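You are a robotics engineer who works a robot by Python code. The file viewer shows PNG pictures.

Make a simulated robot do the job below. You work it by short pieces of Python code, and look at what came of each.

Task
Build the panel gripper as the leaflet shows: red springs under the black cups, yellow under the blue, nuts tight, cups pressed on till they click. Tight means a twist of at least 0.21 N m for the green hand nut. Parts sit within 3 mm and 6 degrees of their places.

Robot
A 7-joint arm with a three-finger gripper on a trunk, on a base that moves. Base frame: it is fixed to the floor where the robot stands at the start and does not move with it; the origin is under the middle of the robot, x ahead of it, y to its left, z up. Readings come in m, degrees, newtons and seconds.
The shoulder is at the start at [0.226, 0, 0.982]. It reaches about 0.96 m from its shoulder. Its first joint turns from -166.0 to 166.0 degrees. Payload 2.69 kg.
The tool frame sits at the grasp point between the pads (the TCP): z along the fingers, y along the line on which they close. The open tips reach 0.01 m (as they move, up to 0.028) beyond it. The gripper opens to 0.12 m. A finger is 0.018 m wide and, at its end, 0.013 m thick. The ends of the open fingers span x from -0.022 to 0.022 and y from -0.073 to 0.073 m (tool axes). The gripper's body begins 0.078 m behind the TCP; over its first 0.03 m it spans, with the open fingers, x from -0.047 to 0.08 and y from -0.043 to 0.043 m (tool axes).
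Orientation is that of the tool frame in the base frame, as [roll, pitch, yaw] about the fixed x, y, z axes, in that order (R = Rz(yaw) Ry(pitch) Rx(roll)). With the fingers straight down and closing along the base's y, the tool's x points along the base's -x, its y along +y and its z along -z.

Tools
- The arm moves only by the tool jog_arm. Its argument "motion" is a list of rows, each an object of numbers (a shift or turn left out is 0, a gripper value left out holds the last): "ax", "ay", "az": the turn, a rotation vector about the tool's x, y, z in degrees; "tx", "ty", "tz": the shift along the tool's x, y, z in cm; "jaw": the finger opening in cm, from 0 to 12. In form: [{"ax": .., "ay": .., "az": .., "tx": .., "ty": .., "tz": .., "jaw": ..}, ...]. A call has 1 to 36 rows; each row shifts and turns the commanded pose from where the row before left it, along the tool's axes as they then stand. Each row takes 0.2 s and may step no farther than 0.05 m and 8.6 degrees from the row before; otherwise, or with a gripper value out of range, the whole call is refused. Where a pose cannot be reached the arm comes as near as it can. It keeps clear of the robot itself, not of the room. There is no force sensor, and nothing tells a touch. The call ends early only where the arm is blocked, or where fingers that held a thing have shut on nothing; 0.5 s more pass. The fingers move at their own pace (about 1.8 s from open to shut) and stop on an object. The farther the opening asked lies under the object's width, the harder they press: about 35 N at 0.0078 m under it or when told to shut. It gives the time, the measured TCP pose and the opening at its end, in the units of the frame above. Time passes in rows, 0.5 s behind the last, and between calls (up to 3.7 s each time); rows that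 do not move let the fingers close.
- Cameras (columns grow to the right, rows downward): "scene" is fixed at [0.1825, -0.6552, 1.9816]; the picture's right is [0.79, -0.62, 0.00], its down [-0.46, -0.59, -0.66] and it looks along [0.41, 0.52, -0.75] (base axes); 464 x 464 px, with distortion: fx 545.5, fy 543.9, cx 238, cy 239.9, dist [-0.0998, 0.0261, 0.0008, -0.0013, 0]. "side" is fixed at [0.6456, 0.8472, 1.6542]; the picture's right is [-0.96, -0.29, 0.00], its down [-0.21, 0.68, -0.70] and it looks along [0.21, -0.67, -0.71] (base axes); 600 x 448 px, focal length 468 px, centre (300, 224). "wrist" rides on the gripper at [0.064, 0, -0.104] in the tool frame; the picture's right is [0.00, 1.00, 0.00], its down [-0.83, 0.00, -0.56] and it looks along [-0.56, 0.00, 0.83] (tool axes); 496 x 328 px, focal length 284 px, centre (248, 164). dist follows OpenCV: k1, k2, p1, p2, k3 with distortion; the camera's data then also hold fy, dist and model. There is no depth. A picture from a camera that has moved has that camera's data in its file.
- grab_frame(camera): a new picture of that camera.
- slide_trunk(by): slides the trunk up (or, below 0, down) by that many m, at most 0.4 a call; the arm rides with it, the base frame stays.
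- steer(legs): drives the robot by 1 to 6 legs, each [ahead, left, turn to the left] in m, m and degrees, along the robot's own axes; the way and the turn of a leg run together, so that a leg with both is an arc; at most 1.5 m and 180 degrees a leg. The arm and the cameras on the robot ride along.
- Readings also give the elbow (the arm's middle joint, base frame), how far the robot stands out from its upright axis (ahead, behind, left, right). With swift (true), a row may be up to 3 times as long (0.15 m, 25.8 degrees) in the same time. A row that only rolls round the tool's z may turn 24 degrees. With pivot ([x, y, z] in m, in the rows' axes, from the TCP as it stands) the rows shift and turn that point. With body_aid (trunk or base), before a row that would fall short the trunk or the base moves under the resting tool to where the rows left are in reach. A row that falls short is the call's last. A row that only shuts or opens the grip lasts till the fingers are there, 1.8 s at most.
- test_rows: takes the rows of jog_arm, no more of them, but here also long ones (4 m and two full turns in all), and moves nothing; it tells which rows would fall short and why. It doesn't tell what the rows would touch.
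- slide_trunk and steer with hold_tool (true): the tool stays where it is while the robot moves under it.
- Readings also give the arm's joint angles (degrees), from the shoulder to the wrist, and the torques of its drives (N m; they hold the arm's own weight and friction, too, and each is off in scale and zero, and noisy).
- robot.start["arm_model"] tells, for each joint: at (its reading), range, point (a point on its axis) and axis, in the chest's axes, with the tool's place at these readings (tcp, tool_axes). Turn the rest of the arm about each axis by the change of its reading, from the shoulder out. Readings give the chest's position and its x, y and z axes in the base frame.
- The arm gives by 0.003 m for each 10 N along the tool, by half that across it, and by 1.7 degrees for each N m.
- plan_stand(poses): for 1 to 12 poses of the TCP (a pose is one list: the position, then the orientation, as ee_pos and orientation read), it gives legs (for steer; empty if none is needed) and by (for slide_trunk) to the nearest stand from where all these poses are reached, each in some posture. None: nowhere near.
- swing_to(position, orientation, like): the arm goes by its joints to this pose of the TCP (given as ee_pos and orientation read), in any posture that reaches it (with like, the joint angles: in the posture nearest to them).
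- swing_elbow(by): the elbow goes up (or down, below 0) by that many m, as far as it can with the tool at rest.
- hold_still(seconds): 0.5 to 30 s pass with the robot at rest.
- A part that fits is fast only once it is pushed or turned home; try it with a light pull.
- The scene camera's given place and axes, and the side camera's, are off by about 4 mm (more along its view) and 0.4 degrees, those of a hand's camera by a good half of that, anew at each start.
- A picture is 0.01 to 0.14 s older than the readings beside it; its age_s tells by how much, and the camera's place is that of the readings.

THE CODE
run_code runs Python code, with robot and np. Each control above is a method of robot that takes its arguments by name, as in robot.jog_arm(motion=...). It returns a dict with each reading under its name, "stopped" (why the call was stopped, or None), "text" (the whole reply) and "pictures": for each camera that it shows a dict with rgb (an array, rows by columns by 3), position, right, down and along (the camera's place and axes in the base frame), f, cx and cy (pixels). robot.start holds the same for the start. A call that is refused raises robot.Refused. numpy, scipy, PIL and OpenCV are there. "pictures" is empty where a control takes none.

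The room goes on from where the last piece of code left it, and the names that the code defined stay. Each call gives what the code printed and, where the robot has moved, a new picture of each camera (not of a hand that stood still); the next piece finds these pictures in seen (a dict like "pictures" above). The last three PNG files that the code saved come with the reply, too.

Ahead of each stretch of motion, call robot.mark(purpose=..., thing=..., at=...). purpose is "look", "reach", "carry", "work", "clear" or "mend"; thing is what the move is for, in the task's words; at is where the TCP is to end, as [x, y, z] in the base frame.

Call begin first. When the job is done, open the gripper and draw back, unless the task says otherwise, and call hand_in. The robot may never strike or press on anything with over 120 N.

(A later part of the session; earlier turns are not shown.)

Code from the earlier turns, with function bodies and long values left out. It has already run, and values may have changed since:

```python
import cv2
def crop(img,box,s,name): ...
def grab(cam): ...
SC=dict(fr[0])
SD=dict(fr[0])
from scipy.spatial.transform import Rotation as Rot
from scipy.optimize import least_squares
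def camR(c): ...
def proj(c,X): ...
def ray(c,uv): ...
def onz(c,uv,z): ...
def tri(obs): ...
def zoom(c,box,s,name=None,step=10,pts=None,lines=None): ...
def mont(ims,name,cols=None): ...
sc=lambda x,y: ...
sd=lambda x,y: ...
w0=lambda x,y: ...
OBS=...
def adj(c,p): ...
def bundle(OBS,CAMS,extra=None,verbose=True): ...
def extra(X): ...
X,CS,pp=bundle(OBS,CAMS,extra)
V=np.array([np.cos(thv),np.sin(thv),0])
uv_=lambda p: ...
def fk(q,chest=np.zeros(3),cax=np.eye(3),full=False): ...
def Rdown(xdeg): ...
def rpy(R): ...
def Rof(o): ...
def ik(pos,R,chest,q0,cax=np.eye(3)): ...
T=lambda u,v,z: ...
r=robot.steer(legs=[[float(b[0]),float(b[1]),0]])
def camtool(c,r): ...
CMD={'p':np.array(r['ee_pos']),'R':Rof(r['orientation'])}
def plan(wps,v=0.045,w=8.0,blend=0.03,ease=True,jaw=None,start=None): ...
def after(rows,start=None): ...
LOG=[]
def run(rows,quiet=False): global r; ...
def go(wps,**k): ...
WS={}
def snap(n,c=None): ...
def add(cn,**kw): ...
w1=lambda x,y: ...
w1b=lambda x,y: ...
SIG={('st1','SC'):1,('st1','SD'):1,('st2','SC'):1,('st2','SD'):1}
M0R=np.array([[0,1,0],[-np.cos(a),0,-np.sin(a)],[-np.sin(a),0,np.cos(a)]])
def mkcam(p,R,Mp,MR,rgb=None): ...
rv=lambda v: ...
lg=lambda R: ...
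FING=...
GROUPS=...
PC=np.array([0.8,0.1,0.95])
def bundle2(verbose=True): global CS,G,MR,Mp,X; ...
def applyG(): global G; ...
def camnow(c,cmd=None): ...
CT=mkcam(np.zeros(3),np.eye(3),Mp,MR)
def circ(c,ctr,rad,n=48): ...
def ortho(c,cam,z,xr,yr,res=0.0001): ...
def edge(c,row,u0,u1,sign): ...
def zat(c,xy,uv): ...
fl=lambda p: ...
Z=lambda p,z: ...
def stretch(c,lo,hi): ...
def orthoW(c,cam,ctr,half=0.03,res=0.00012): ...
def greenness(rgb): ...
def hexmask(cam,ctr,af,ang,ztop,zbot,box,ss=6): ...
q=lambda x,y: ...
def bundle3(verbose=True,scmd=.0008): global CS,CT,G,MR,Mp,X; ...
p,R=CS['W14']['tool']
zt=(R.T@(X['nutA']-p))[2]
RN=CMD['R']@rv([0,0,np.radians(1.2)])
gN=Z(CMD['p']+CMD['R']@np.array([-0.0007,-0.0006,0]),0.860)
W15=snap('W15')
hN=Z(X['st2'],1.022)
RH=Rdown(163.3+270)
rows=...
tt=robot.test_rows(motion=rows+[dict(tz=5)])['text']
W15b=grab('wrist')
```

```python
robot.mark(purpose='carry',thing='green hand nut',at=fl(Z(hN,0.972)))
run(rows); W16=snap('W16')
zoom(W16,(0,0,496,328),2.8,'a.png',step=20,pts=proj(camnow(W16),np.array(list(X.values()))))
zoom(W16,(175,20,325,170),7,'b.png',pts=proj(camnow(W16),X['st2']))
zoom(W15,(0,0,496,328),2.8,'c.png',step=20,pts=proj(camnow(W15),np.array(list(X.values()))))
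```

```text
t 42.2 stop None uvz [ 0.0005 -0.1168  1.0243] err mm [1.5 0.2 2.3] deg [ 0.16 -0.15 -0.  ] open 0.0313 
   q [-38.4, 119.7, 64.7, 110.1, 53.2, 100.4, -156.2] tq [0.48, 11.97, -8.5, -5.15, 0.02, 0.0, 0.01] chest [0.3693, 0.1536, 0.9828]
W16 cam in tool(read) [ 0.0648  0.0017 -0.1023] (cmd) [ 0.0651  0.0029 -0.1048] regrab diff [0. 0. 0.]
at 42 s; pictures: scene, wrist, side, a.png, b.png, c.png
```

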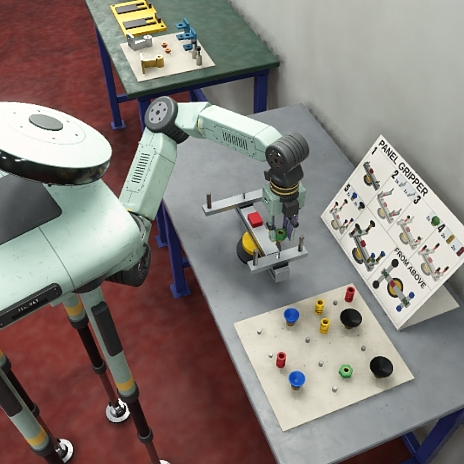

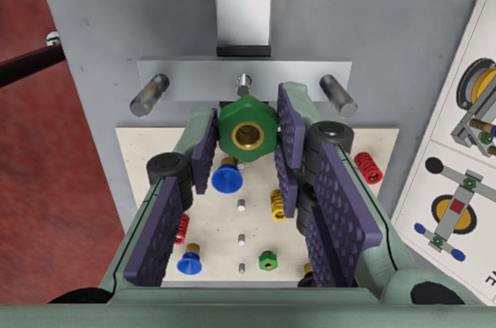

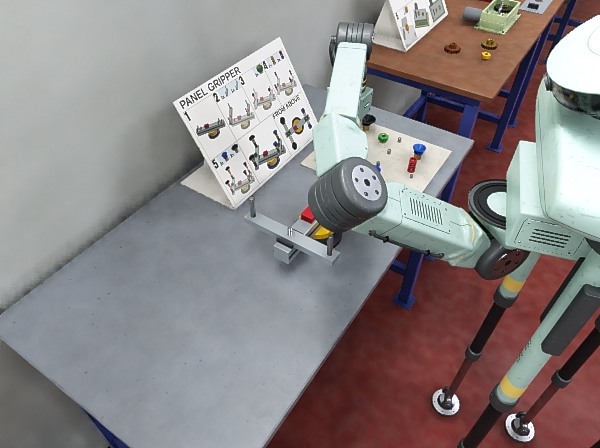

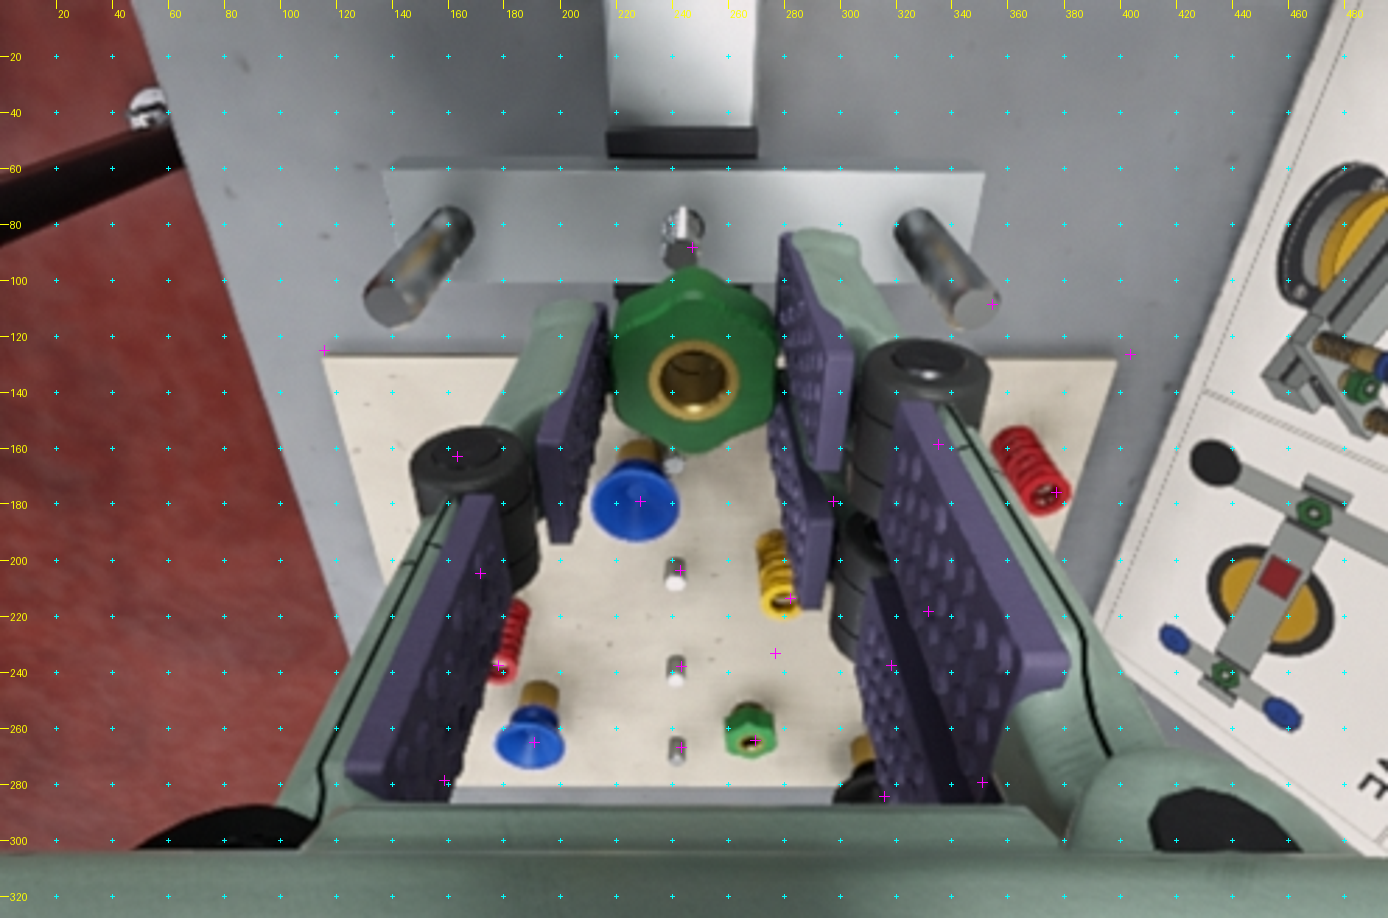

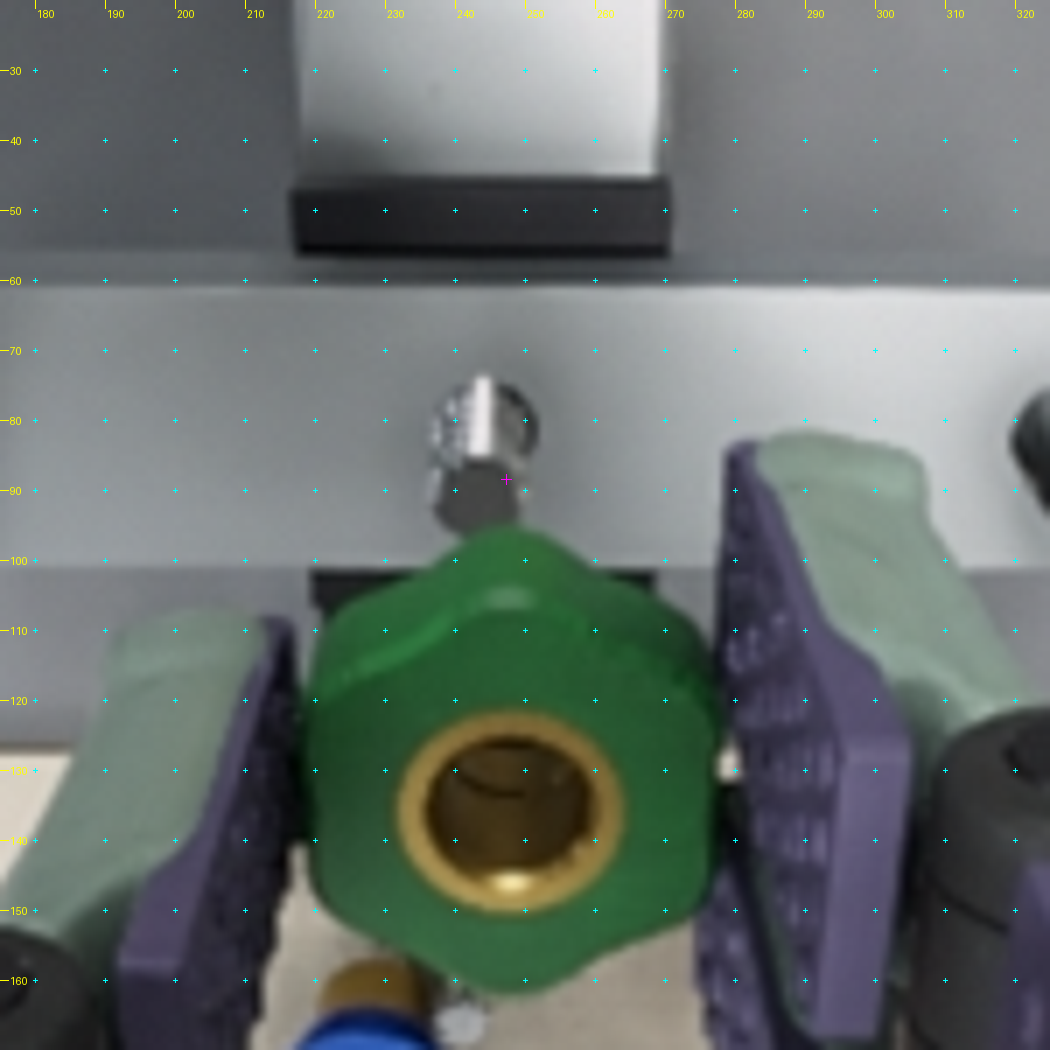

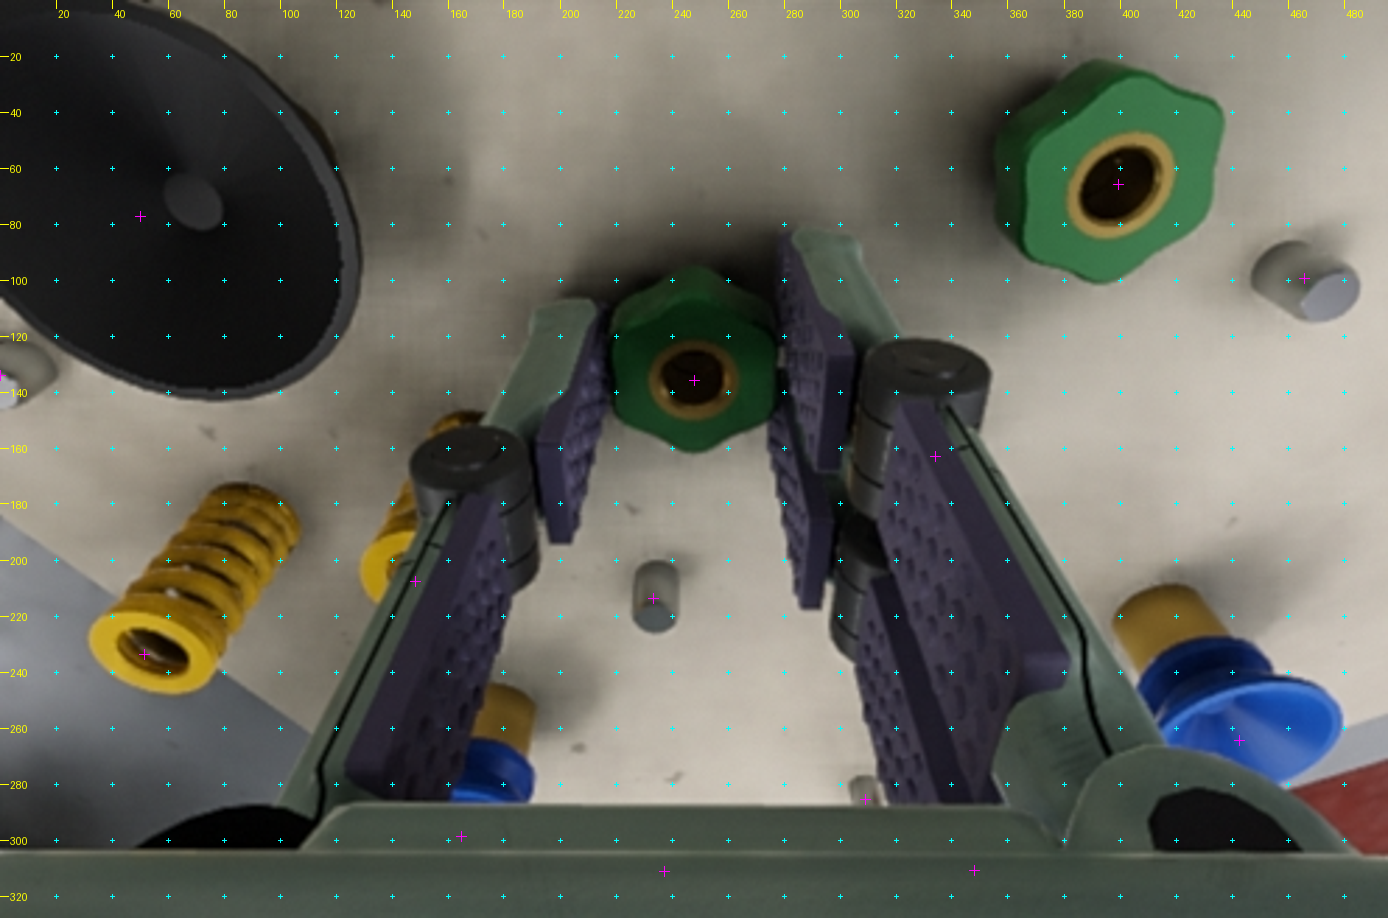

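```python
add('W15',nutA=(247.8,135.6),nutB=q(1121,185),yelA=q(154,654))
add('W16',st2=(243.2,91.3),Pb1=q(974,308),Pb2=q(390,306),m1=q(323,356),m2=q(1117,359),blueA=q(635,507),blueB=q(530,746),nutB=q(751,743),redA=q(1047,496),yelB=q(784,602),sb1=q(384,171),sb2=q(985,173),r2a=(216.4,47),r2b=(270.8,47.2))
OBS['blackA'].pop('W14')
bundle3()
def intool(w,k):
    p,R=CS[w]['tool']; return R.T@(X[k]-p)
print(intool('W15','nutA'),intool('W16','st2'),intool('W16','Pb1'))
print({k:np.round(proj(CS['W16'],X[k])[0]-o['W16'],1) for k,o in OBS.items() if 'W16' in o and k in X})
z=intool('W16','Pb1')[2]; a=onz(CT,q(974,308),z); b=onz(CT,q(390,306),z); print(a,b,(a+b)/2,np.linalg.norm(a-b))
```

```text
cost 116.23244465666586 671 238
SC [0.256  2.8162 2.829 ] [ 0.1225 -0.1547 -0.2954]
SD [-0.1421 -2.5488  2.6995] [ 0.197  -0.144   0.0039]
mount [ 1.9362  0.6326 -2.5841] [-0.0074  0.1385  0.0695]
G [0.2172 0.0827 0.1522] [ 0.0043 -0.0069  0.0013]
Mp [ 0.0648  0.0006 -0.1057] MR vs nominal [-0.0157 -0.0222  0.2849] given [ 0.0628 -0.     -0.1031] [-0.0087 -0.1607  0.2153] tip 0.02664990053839388
W2 vs read [0.9 0.1 0.1] vs cmd (array([-0.5,  1.3, -1.3]), array([-0.02,  0.13, -0.13])) rms 0.22
W3 vs read [-0.1 -0.9  0.4] vs cmd (array([ 0.9,  1. , -0.2]), array([ 0.06, -0.05,  0.04])) rms 0.15
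W0 vs read [ 1.  -0.7 -0.2] vs cmd None rms 0.14
W1 vs read [-0.6 -0.7 -0.8] vs cmd (array([-0.1, -0.4,  0.1]), array([ 0.  ,  0.01, -0.01])) rms 0.17
W5 vs read [-0.1  0.4  0.6] vs cmd (array([ 0.2, -0.9, -1. ]), array([-0.  ,  0.04,  0.19])) rms 0.24
W6 vs read [0.5 0.8 1.1] vs cmd (array([-0.1, -0.9, -0.1]), array([0.02, 0.07, 0.25])) rms 0.26
W7 vs read [0.3 1.4 0.8] vs cmd None rms 0.15
W8 vs read [0.3 0.3 0.2] vs cmd (array([ 0.2, -0.1,  0.2]), array([-0.03,  0.07,  0.04])) rms 0.28
W9 vs read [-0.5  0.1  0. ] vs cmd (array([ 0.8, -0.2,  0.2]), array([-0.05, -0.  ,  0.09])) rms 0.41
W11 vs read [1.2 1.3 0. ] vs cmd (array([-0.5,  0.5, -0.6]), array([ 0.06, -0.19, -0.06])) rms 0.13
W12 vs read [ 1.   0.5 -1.1] vs cmd None rms 0.18
W13 vs read [1.2 0.3 0.6] vs cmd (array([-0.5,  0.9, -0. ]), array([ 0.  , -0.12, -0.02])) rms 0.12
W14 vs read [ 0.1  1.4 -0.1] vs cmd (array([-0.6, -1. ,  0.3]), array([-0.02,  0.1 ,  0.17])) rms 0.24
W15 vs read [1.7 0.1 0.8] vs cmd (array([0.2, 0.1, 0.5]), array([-0.01,  0.01,  0.02])) rms 0.44
W16 vs read [ 1.5  0.8 -0.9] vs cmd (array([2.7, 1. , 1.3]), array([ 0.13, -0.15, -0.04])) rms 0.2
[0.0005 0.0009 0.0147] [-0.0019 -0.0029  0.0837] [-0.0019  0.0595  0.0514]
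{'m1': array([-0.3,  0. ]), 'm2': array([ 0.5, -0. ]), 'blueA': array([-0.1, -0.2]), 'blueB': array([ 0. , -0.2]), 'nutB': array([0. , 0.1]), 'redA': array([-0.1, -0.1]), 'yelB': array([-0.1, -0. ]), 'st2': array([-0.1, -0.1]), 'Pb1': array([0.2, 0.4])}
[-0.0016  0.0593  0.0514] [-0.0018 -0.0636  0.0514] [-0.0017 -0.0021  0.0514] 0.12296378545860788
at 42 s; pictures: none, as the robot has not moved
```

```python
def rel(t,az=0): return (CMD['p']+CMD['R']@np.array(t)/1000,CMD['R']@rv([0,0,np.radians(az)]))
go([rel([-2.4,-3.4,42])],v=0.02); W17=snap('W17')
p,R=CS['W16']['tool']; cp=mkcam(p+R@np.array([-2.4,-3.4,42])/1000,R,Mp,MR)
c=CS['W16']; zb=X['Pb1'][2]-0.0535
F={'Pb1':onz(c,q(974,308),X['Pb1'][2]),'Pb2':onz(c,q(390,306),X['Pb1'][2]),'sb1':onz(c,q(384,171),zb),'sb2':onz(c,q(985,173),zb),'r2a':onz(c,(216.4,47),0.9112),'r2b':onz(c,(270.8,47.2),0.9112)}
print({k:proj(cp,v)[0].round(1) for k,v in F.items()})
zoom(W17,(90,40,400,170),4.5,'a.png',pts=proj(cp,np.array(list(F.values()))))
```

```text
t 43.4 stop None uvz [-0.0026 -0.1195  0.9811] err mm [ 1.7 -0.1  1.1] deg [-0.07  0.12 -0.  ] open 0.0313 
   q [-38.8, 117.5, 68.2, 115.4, 55.8, 95.6, -158.0] tq [0.55, 12.42, -8.08, -4.59, 0.05, -0.15, -0.09] chest [0.3693, 0.1536, 0.9828]
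W17 cam in tool(read) [ 0.0639 -0.0003 -0.1032] (cmd) [ 0.0644  0.0016 -0.1042] regrab diff [0. 0. 0.]
{'Pb1': array([382.6, 141.4]), 'Pb2': array([116.4, 140.5]), 'sb1': array([118.8,  75. ]), 'sb2': array([379.8,  75.9]), 'r2a': array([215.2,  57.8]), 'r2b': array([281.2,  58.1])}
at 43 s; pictures: scene, wrist, side, a.png
```

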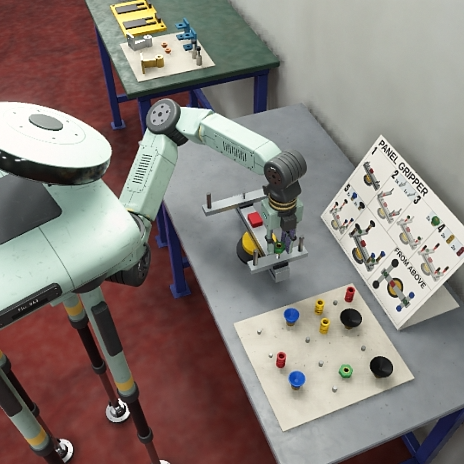

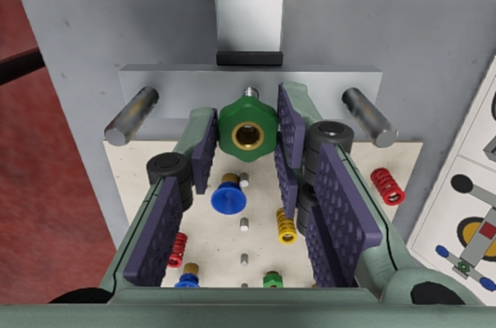

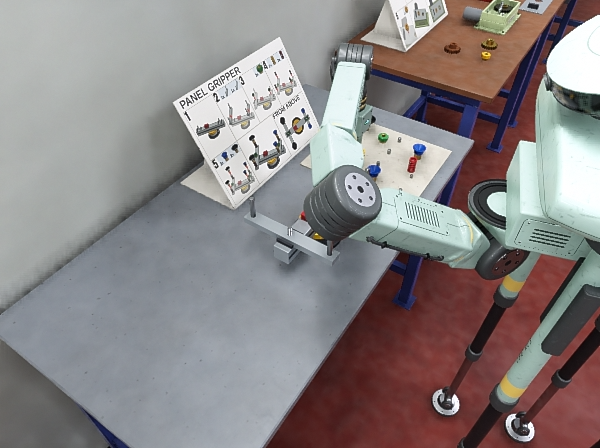

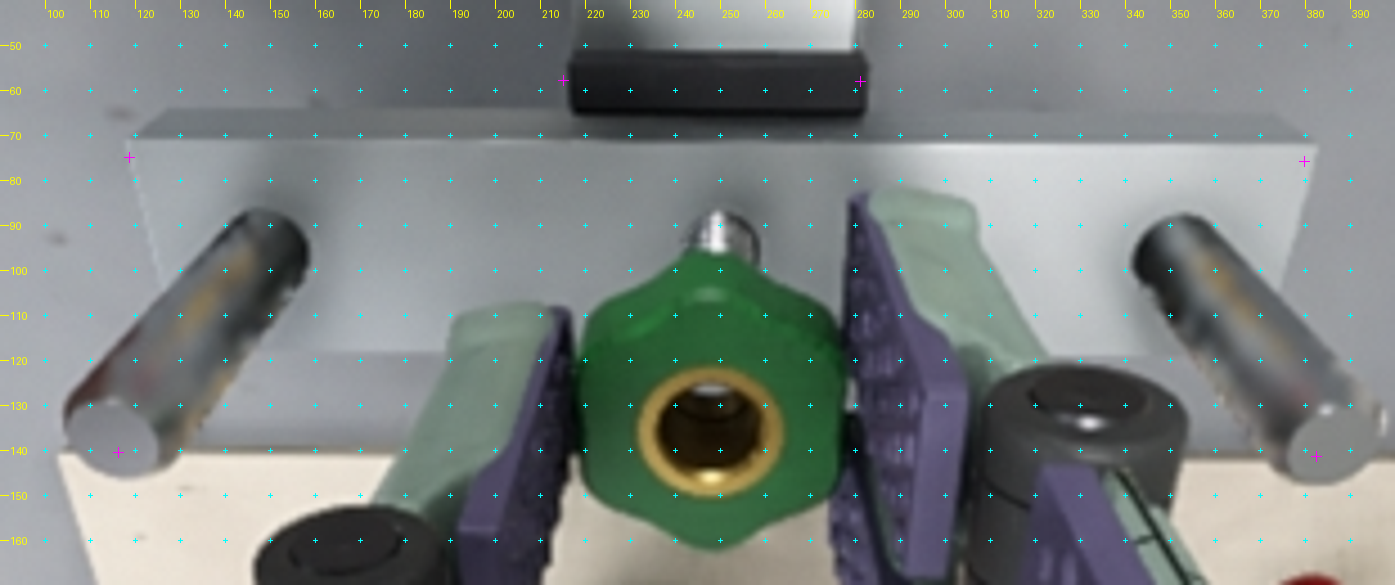

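```python
def gmount():
    gm=[camtool(c,c['r']) for c in WS.values()]; return np.mean([g[0] for g in gm],0),Rot.from_matrix(np.array([g[1] for g in gm])).mean().as_matrix()
def pnp(w,pts,uvs,sig=0.45,srot=0.08):
    gp,gR=gmount(); R0=camR(w).T@gR; p0=np.array(w['r']['ee_pos']); pts=np.array(pts); uvs=np.array(uvs)
    f=lambda d:np.r_[((proj(mkcam(p0+d[:3],rv(d[3:])@R0,Mp,MR),pts)-uvs)/sig).ravel(),d[:3]/.0015,d[3:]/np.radians(srot)]
    s=least_squares(f,np.zeros(6),x_scale=.001,loss='soft_l1'); d=s.x
    print('pnp d',(d[:3]*1000).round(1),np.degrees(d[3:]).round(2),'res',(s.fun[:-6]*sig).round(1))
    return p0+d[:3],rv(d[3:])@R0
z_=lambda x,y:(90+x/4.5,40+y/4.5)
o={'Pb1':z_(1331,447),'Pb2':z_(113,439),'sb1':z_(124,139),'sb2':z_(1319,145),'r2a':z_(567,63),'r2b':z_(869,65),'m1':z_(57,453)}
F['m1']=onz(CS['W16'],q(323,356),X['m1'][2])
p,R=pnp(W17,[F[k] for k in o],list(o.values())); print(R.T@(X['st2']-p),rpy(R),R.T@((F['Pb1']+F['Pb2'])/2-p))
cp=mkcam(p,R,Mp,MR)
zoom(W17,(90,40,430,290),4,'a.png',pts=proj(cp,np.array(list(X.values()))),lines=[circ(cp,Z(X['st2'],zb),0.005),circ(cp,X['st2'],0.004)])
```

```text
pnp d [ 0.3 -0.6 -1.1] [0.   0.05 0.03] res [ 0.4 -0.4  0.1  0.1  0.4  0.5 -0.1  0.3 -0.3 -0.  -0.3 -0.2 -0.3 -0.2]
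[0.0028 0.001  0.0404] [-179.9548    0.1881   73.2678] [0.0028 0.0018 0.0079]
at 43 s; pictures: a.png
```

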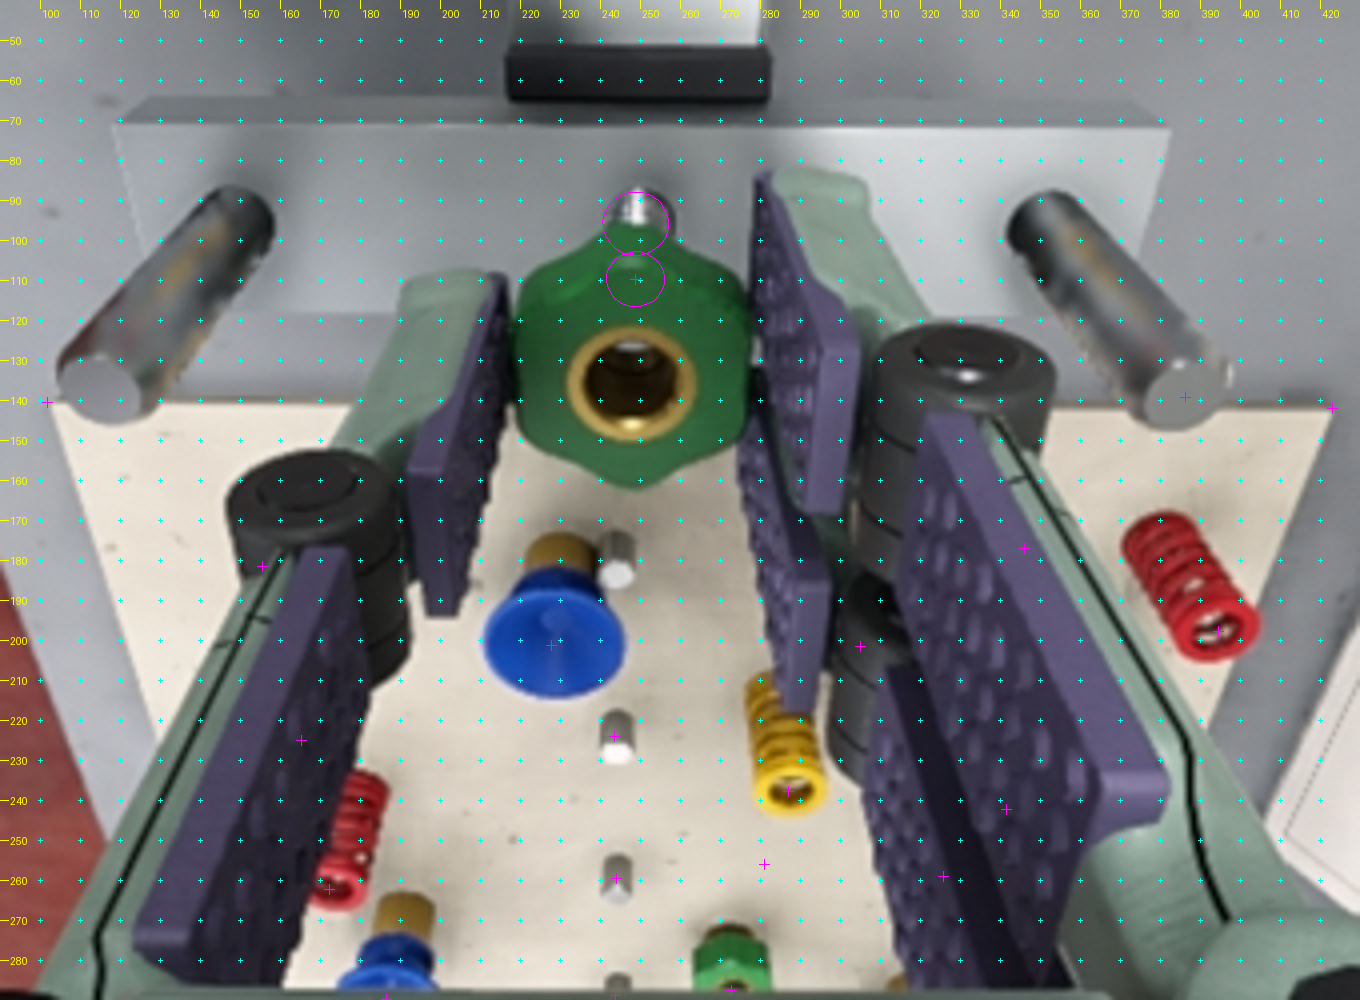

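```python
run([dict(tx=0.21,ty=0.02,tz=0.05),dict(tz=0.15),dict(tz=0.25),dict(tz=0.25)]); W18=snap('W18')
def track(wa,ca,wb,cb,pts,half=0.008,res=0.0002,srch=0.005):
    """find world points (seen in a with pose ca) in picture b (rough pose cb) by matching ortho patches"""
    out=[]
    for P_ in pts:
        A=np.array(orthoW(wa,ca,P_,half,res)).astype(np.float32); B=np.array(orthoW(wb,cb,P_,half+srch,res)).astype(np.float32)
        m=cv2.matchTemplate(B,A,cv2.TM_CCOEFF_NORMED); _,mx,_,l=cv2.minMaxLoc(m)
        out.append((proj(cb,P_+np.array([l[0]*res-srch,-(l[1]*res-srch),0]))[0],mx))
    return out
c17=cp
def locate(w,ref,cref,pts,thr=0.7):
    gp,gR=gmount(); R0=camR(w).T@gR; cb=mkcam(np.array(w['r']['ee_pos']),R0,Mp,MR)
    t=track(ref,cref,w,cb,pts); print([round(a[1],2) for a in t]); ok=[i for i,a in enumerate(t) if a[1]>thr]
    return pnp(w,[pts[i] for i in ok],[t[i][0] for i in ok])
p,R=locate(W18,W17,c17,list(F.values())+[X['blueA'],X['redA'],X['m2']]); print(R.T@(X['st2']-p))
cp=mkcam(p,R,Mp,MR)
zoom(W18,(90,40,430,290),4,'a.png',pts=proj(cp,np.array(list(F.values()))),lines=[circ(cp,Z(X['st2'],zb),0.005)])
```

```text
t 44.7 stop None uvz [-0.0029 -0.1183  0.9728] err mm [ 0.9 -0.9 -0.2] deg [-0.12 -0.07  0.  ] open 0.0313 
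   q [-38.9, 116.5, 68.5, 116.3, 56.8, 95.4, -158.4] tq [1.62, 12.13, -8.21, -4.22, -0.41, -0.18, 0.01] chest [0.3694, 0.1536, 0.9827]
W18 cam in tool(read) [ 0.0644  0.0001 -0.1045] (cmd) [ 0.064   0.0011 -0.1042] regrab diff [0. 0. 0.]
[0.88, 0.92, 0.96, 0.99, 0.99, 0.99, 0.44, 0.94, 0.93, 0.99]
pnp d [0.7 0.1 0.2] [-0.01  0.01 -0.02] res [ 0.  -0.1  0.1  0.1 -0.1 -0.2  0.  -0.3 -0.1  0.2  0.1  0.1  0.1 -0.2  0.   0.3 -0.2  0.3]
[0.0007 0.0011 0.0333]
at 45 s; pictures: scene, wrist, side, a.png
```

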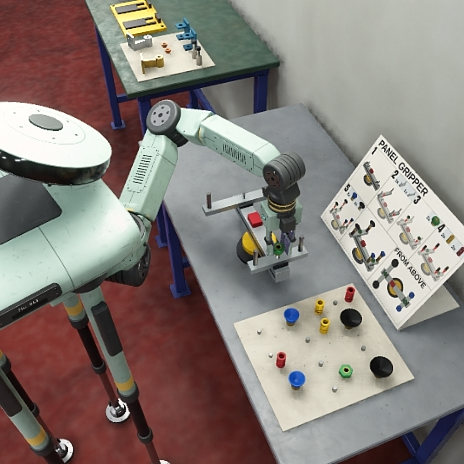

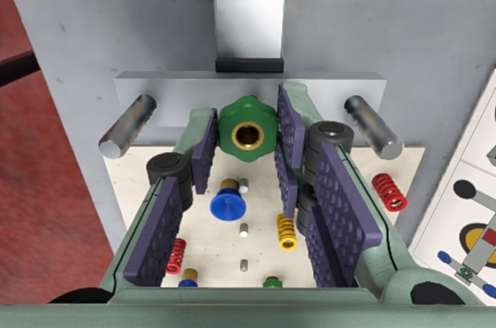

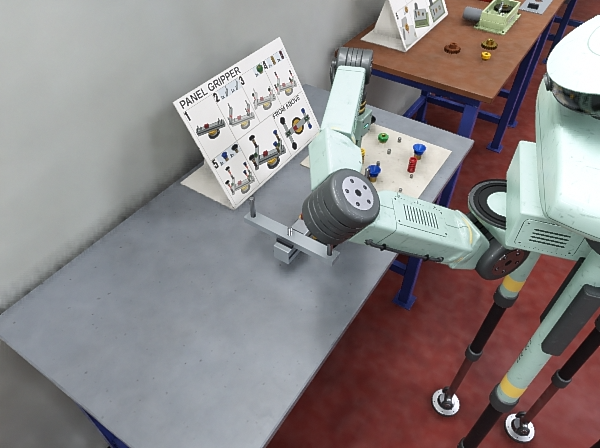

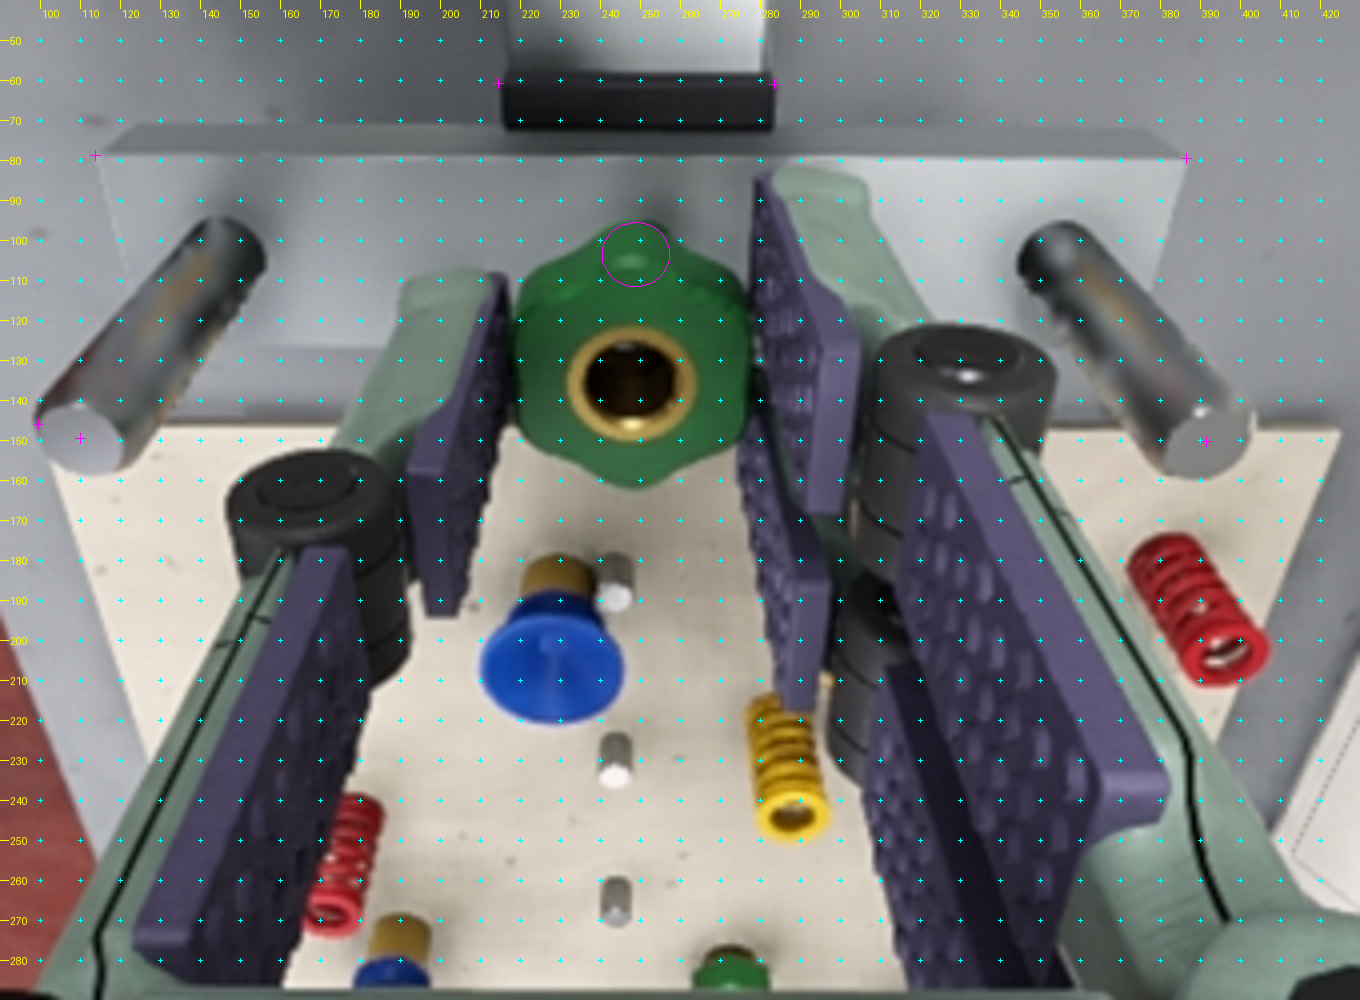

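```python
c18=cp
run([dict(ty=0.015,tz=0.35),dict(tz=0.35)]); W19=snap('W19')
FP=list(F.values())[:6]+[X['blueA'],X['redA'],X['m2']]
p,R=locate(W19,W18,c18,FP); print(R.T@(X['st2']-p))
c19=mkcam(p,R,Mp,MR)
zoom(W19,(90,40,430,290),4,'a.png',pts=proj(c19,np.array(FP)))
```

```text
t 45.3 stop None uvz [-0.0041 -0.118   0.9679] err mm [-0.2 -0.3  1.9] deg [-0.25 -0.13  0.  ] open 0.0313 
   q [-39.1, 116.1, 69.1, 117.1, 57.4, 94.6, -158.5] tq [0.77, 11.58, -8.12, -3.55, -0.83, 0.28, -0.06] chest [0.3694, 0.1535, 0.9827]
W19 cam in tool(read) [ 0.0643  0.0012 -0.1021] (cmd) [ 0.0644  0.0007 -0.1038] regrab diff [0. 0. 0.]
[0.92, 0.95, 0.97, 0.99, 0.99, 0.99, 0.93, 0.91, 0.99]
pnp d [ 1.6 -0.3 -1.5] [-0.02  0.05 -0.06] res [ 0.1  0.   0.1 -0.1 -0.1 -0.  -0.3 -0.1  0.2 -0.1  0.2  0.  -0.1  0.6 -0.3  0.2 -0.1 -0.1]
[0.0007 0.0012 0.0267]
at 45 s; pictures: scene, wrist, side, a.png
```

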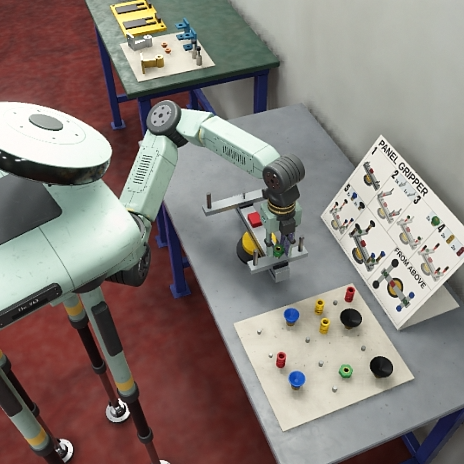

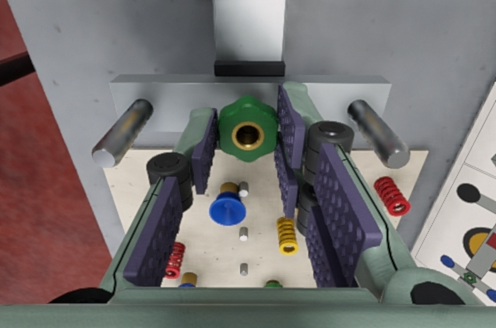

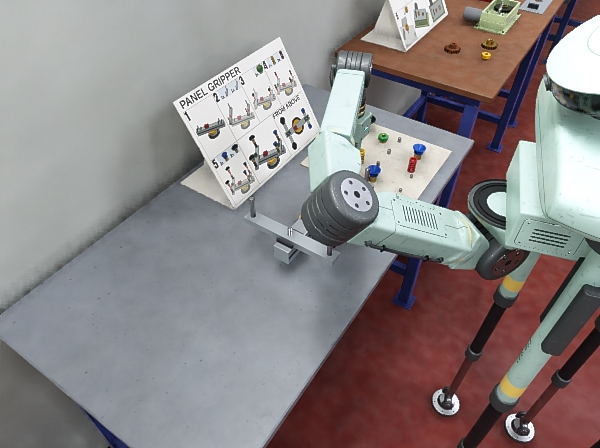

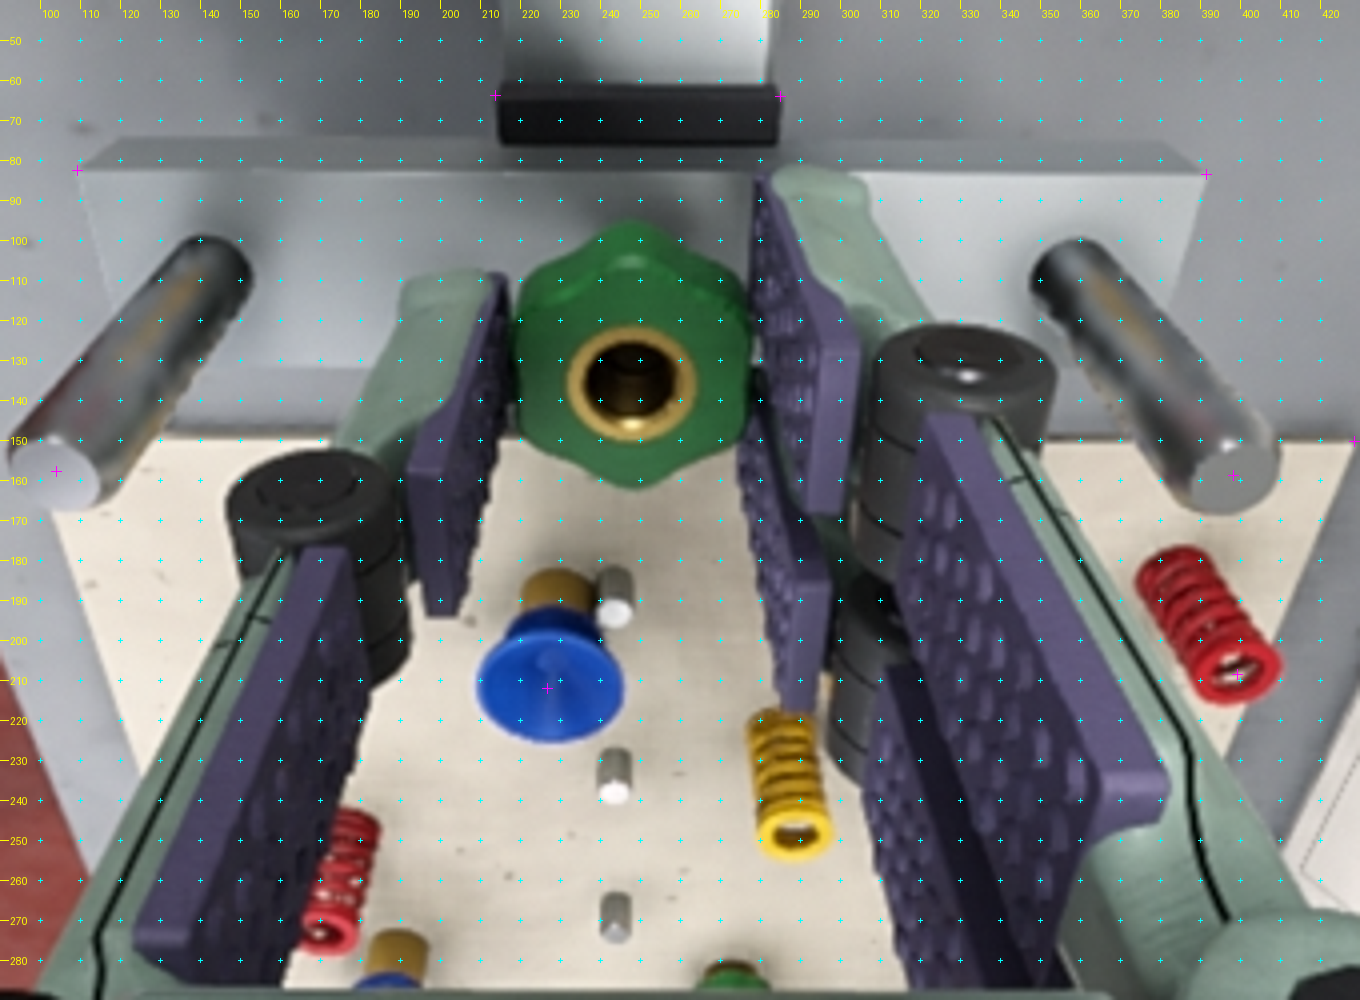

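```python
def jac(rr):
    q_=np.array(rr['joint angles']); ch=np.array(rr['chest position']); ca=np.array(rr['chest axes']); p0,R0=fk(q_,ch,ca); J=np.zeros((6,7))
    for i in range(7):
        d=np.zeros(7); d[i]=.01; p1,R1=fk(q_+d,ch,ca); J[:3,i]=(p1+R1@[0,0,.03]-p0-R0@[0,0,.03])/np.radians(.01); J[3:,i]=lg(R1@np.linalg.inv(R0))/np.radians(.01)
    return J,R0
def side(rr):
    J,R0=jac(rr); t=np.array(rr['joint torques'])[4:6]-[-0.05,-0.07]
    f=-np.linalg.solve(J[:2,4:6].T,t); return (R0.T@np.r_[f,0])[:2]
f=side(r); print('side force on tool, tool axes',f)
c=np.clip(f*0.015,-.06,.06)
run([dict(tx=float(c[0]),ty=float(c[1]),tz=0.25),dict(tz=0.25)]); W20=snap('W20')
p,R=locate(W20,W19,c19,FP); print(R.T@(X['st2']-p),side(r))
c20=mkcam(p,R,Mp,MR)
```

```text
side force on tool, tool axes [-0.1461  3.2271]
t 46.2 stop None uvz [-0.0023 -0.1183  0.9606] err mm [ 0.9 -0.9 -0.4] deg [-0.1   0.03 -0.  ] open 0.0313 
   q [-39.0, 115.9, 69.7, 117.4, 57.8, 94.2, -158.6] tq [0.39, 12.04, -7.84, -3.78, -0.32, 0.05, -0.08] chest [0.3693, 0.1536, 0.9827]
W20 cam in tool(read) [ 0.0645  0.0006 -0.1041] (cmd) [ 0.0641  0.0018 -0.1036] regrab diff [0. 0. 0.]
[0.87, 0.97, 0.97, 0.99, 1.0, 0.99, 0.9, 0.94, 0.98]
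pnp d [0.6 0.3 1.2] [ 0.07 -0.03  0.02] res [ 0.3  2.5 -0.  -0.2 -0.1 -0.1 -0.6 -0.2  0.2  0.2 -0.1  0.1  0.1 -0.6  0.1 -0.1  0.1 -0.3]
[0.0006 0.0007 0.0222] [-0.0487  1.1149]
at 46 s; pictures: scene, wrist, side
```

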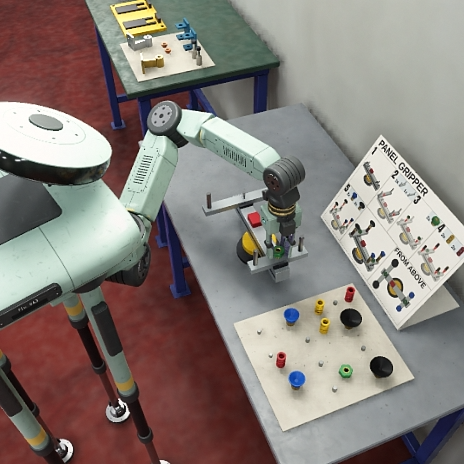

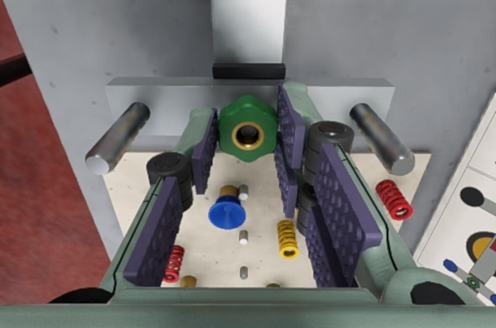

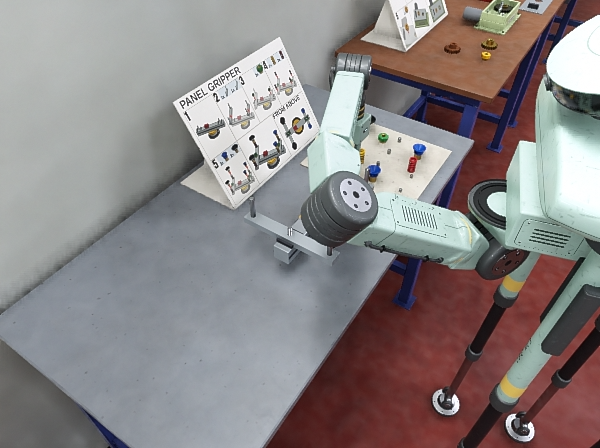

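```python
run([dict(ty=0.015,tz=0.3)]); W21=snap('W21')
p,R=locate(W21,W20,c20,FP[1:]); print(R.T@(X['st2']-p),side(r))
c21=mkcam(p,R,Mp,MR)
mont([zoom(W20,(205,85,295,175),7),zoom(W21,(205,85,295,175),7)],'a.png')
```

```text
t 46.5 stop None uvz [-0.002  -0.1178  0.9604] err mm [ 1.2 -0.4  2.4] deg [-0.12 -0.07  0.  ] open 0.0313 
   q [-39.1, 115.9, 69.8, 117.6, 58.0, 94.0, -158.6] tq [1.2, 11.99, -6.8, -2.47, -0.88, 0.47, 0.01] chest [0.3694, 0.1535, 0.9828]
W21 cam in tool(read) [ 0.0639 -0.0014 -0.1038] (cmd) [ 0.064  -0.0003 -0.1061] regrab diff [0. 0. 0.]
[0.99, 0.99, 0.99, 1.0, 0.99, 0.97, 0.88, 0.99]
pnp d [ 0.5 -0.1  0.4] [0.01 0.03 0.01] res [ 0.1  0.1 -0.1  0.  -0.1 -0.1 -0.  -0.   0.2 -0.1 -0.1  0.1 -0.   0.  -0.  -0.1]
[0.0006 0.0003 0.0211] [-0.7502  3.6618]
at 47 s; pictures: scene, wrist, side, a.png
```

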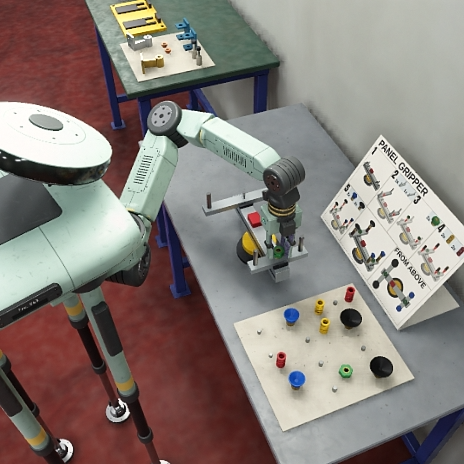

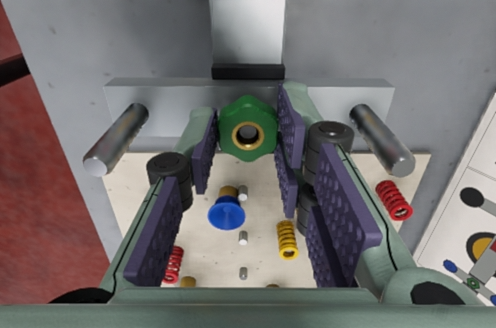

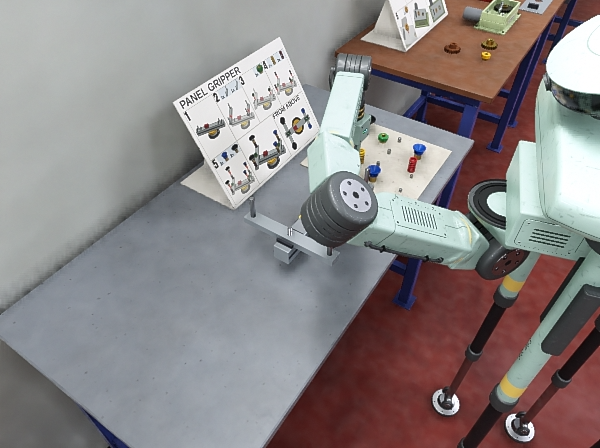

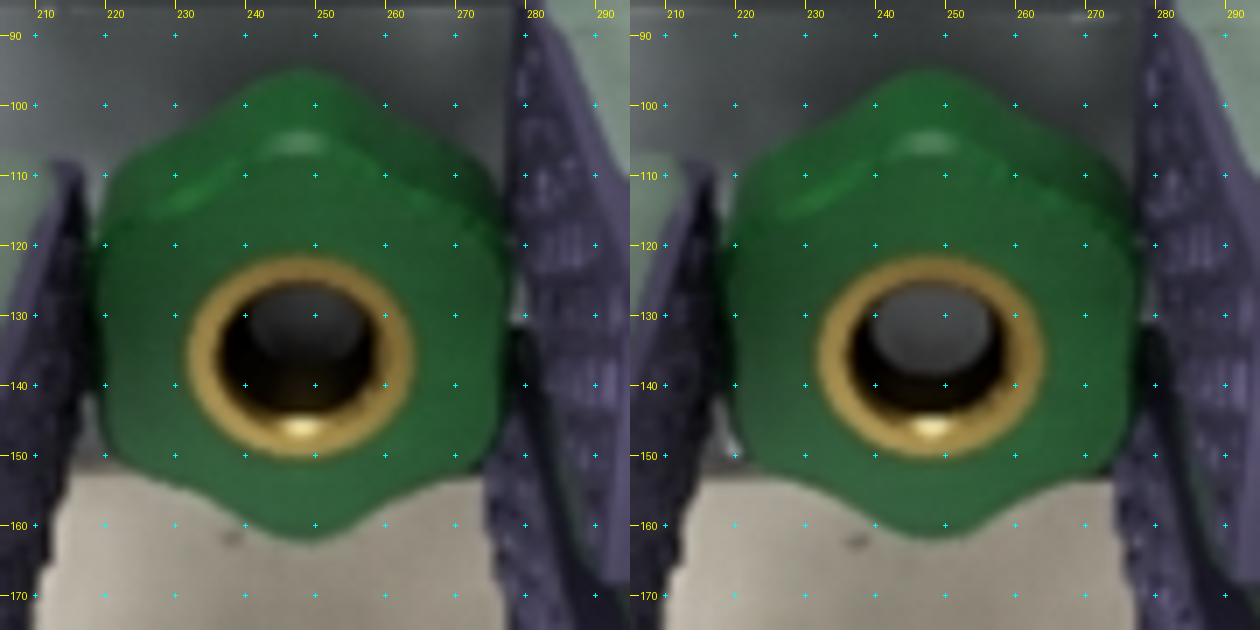

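```python
robot.mark(purpose='work',thing='green hand nut',at=fl(Z(CMD['p'],0.956)))
run([dict(ty=0.03,tz=0.05,az=8)]+[dict(az=22)]*7+[dict(az=18)]); W22=snap('W22')
print(side(r))
mont([zoom(W21,(205,85,295,175),7),zoom(W22,(205,85,295,175),7)],'a.png')
zoom(W22,(0,0,496,328),2.8,'b.png',step=20,pts=proj(camnow(W22),np.array(FP)))
```

```text
t 48.7 stop None uvz [-0.001  -0.1172  0.959 ] err mm [ 2.1 -0.1  1.5] deg [-0.25 -0.13  0.2 ] open 0.0313 
   q [-35.3, 107.0, 65.5, 117.5, 63.2, 102.3, 16.6] tq [3.03, 13.09, -7.91, -0.41, -2.27, -0.13, 0.0] chest [0.3696, 0.1536, 0.9824]
W22 cam in tool(read) [ 0.0623 -0.0008 -0.1038] (cmd) [ 0.0614 -0.0026 -0.1055] regrab diff [0. 0. 0.]
[-2.6633 -8.1416]
at 49 s; pictures: scene, wrist, side, a.png, b.png
```

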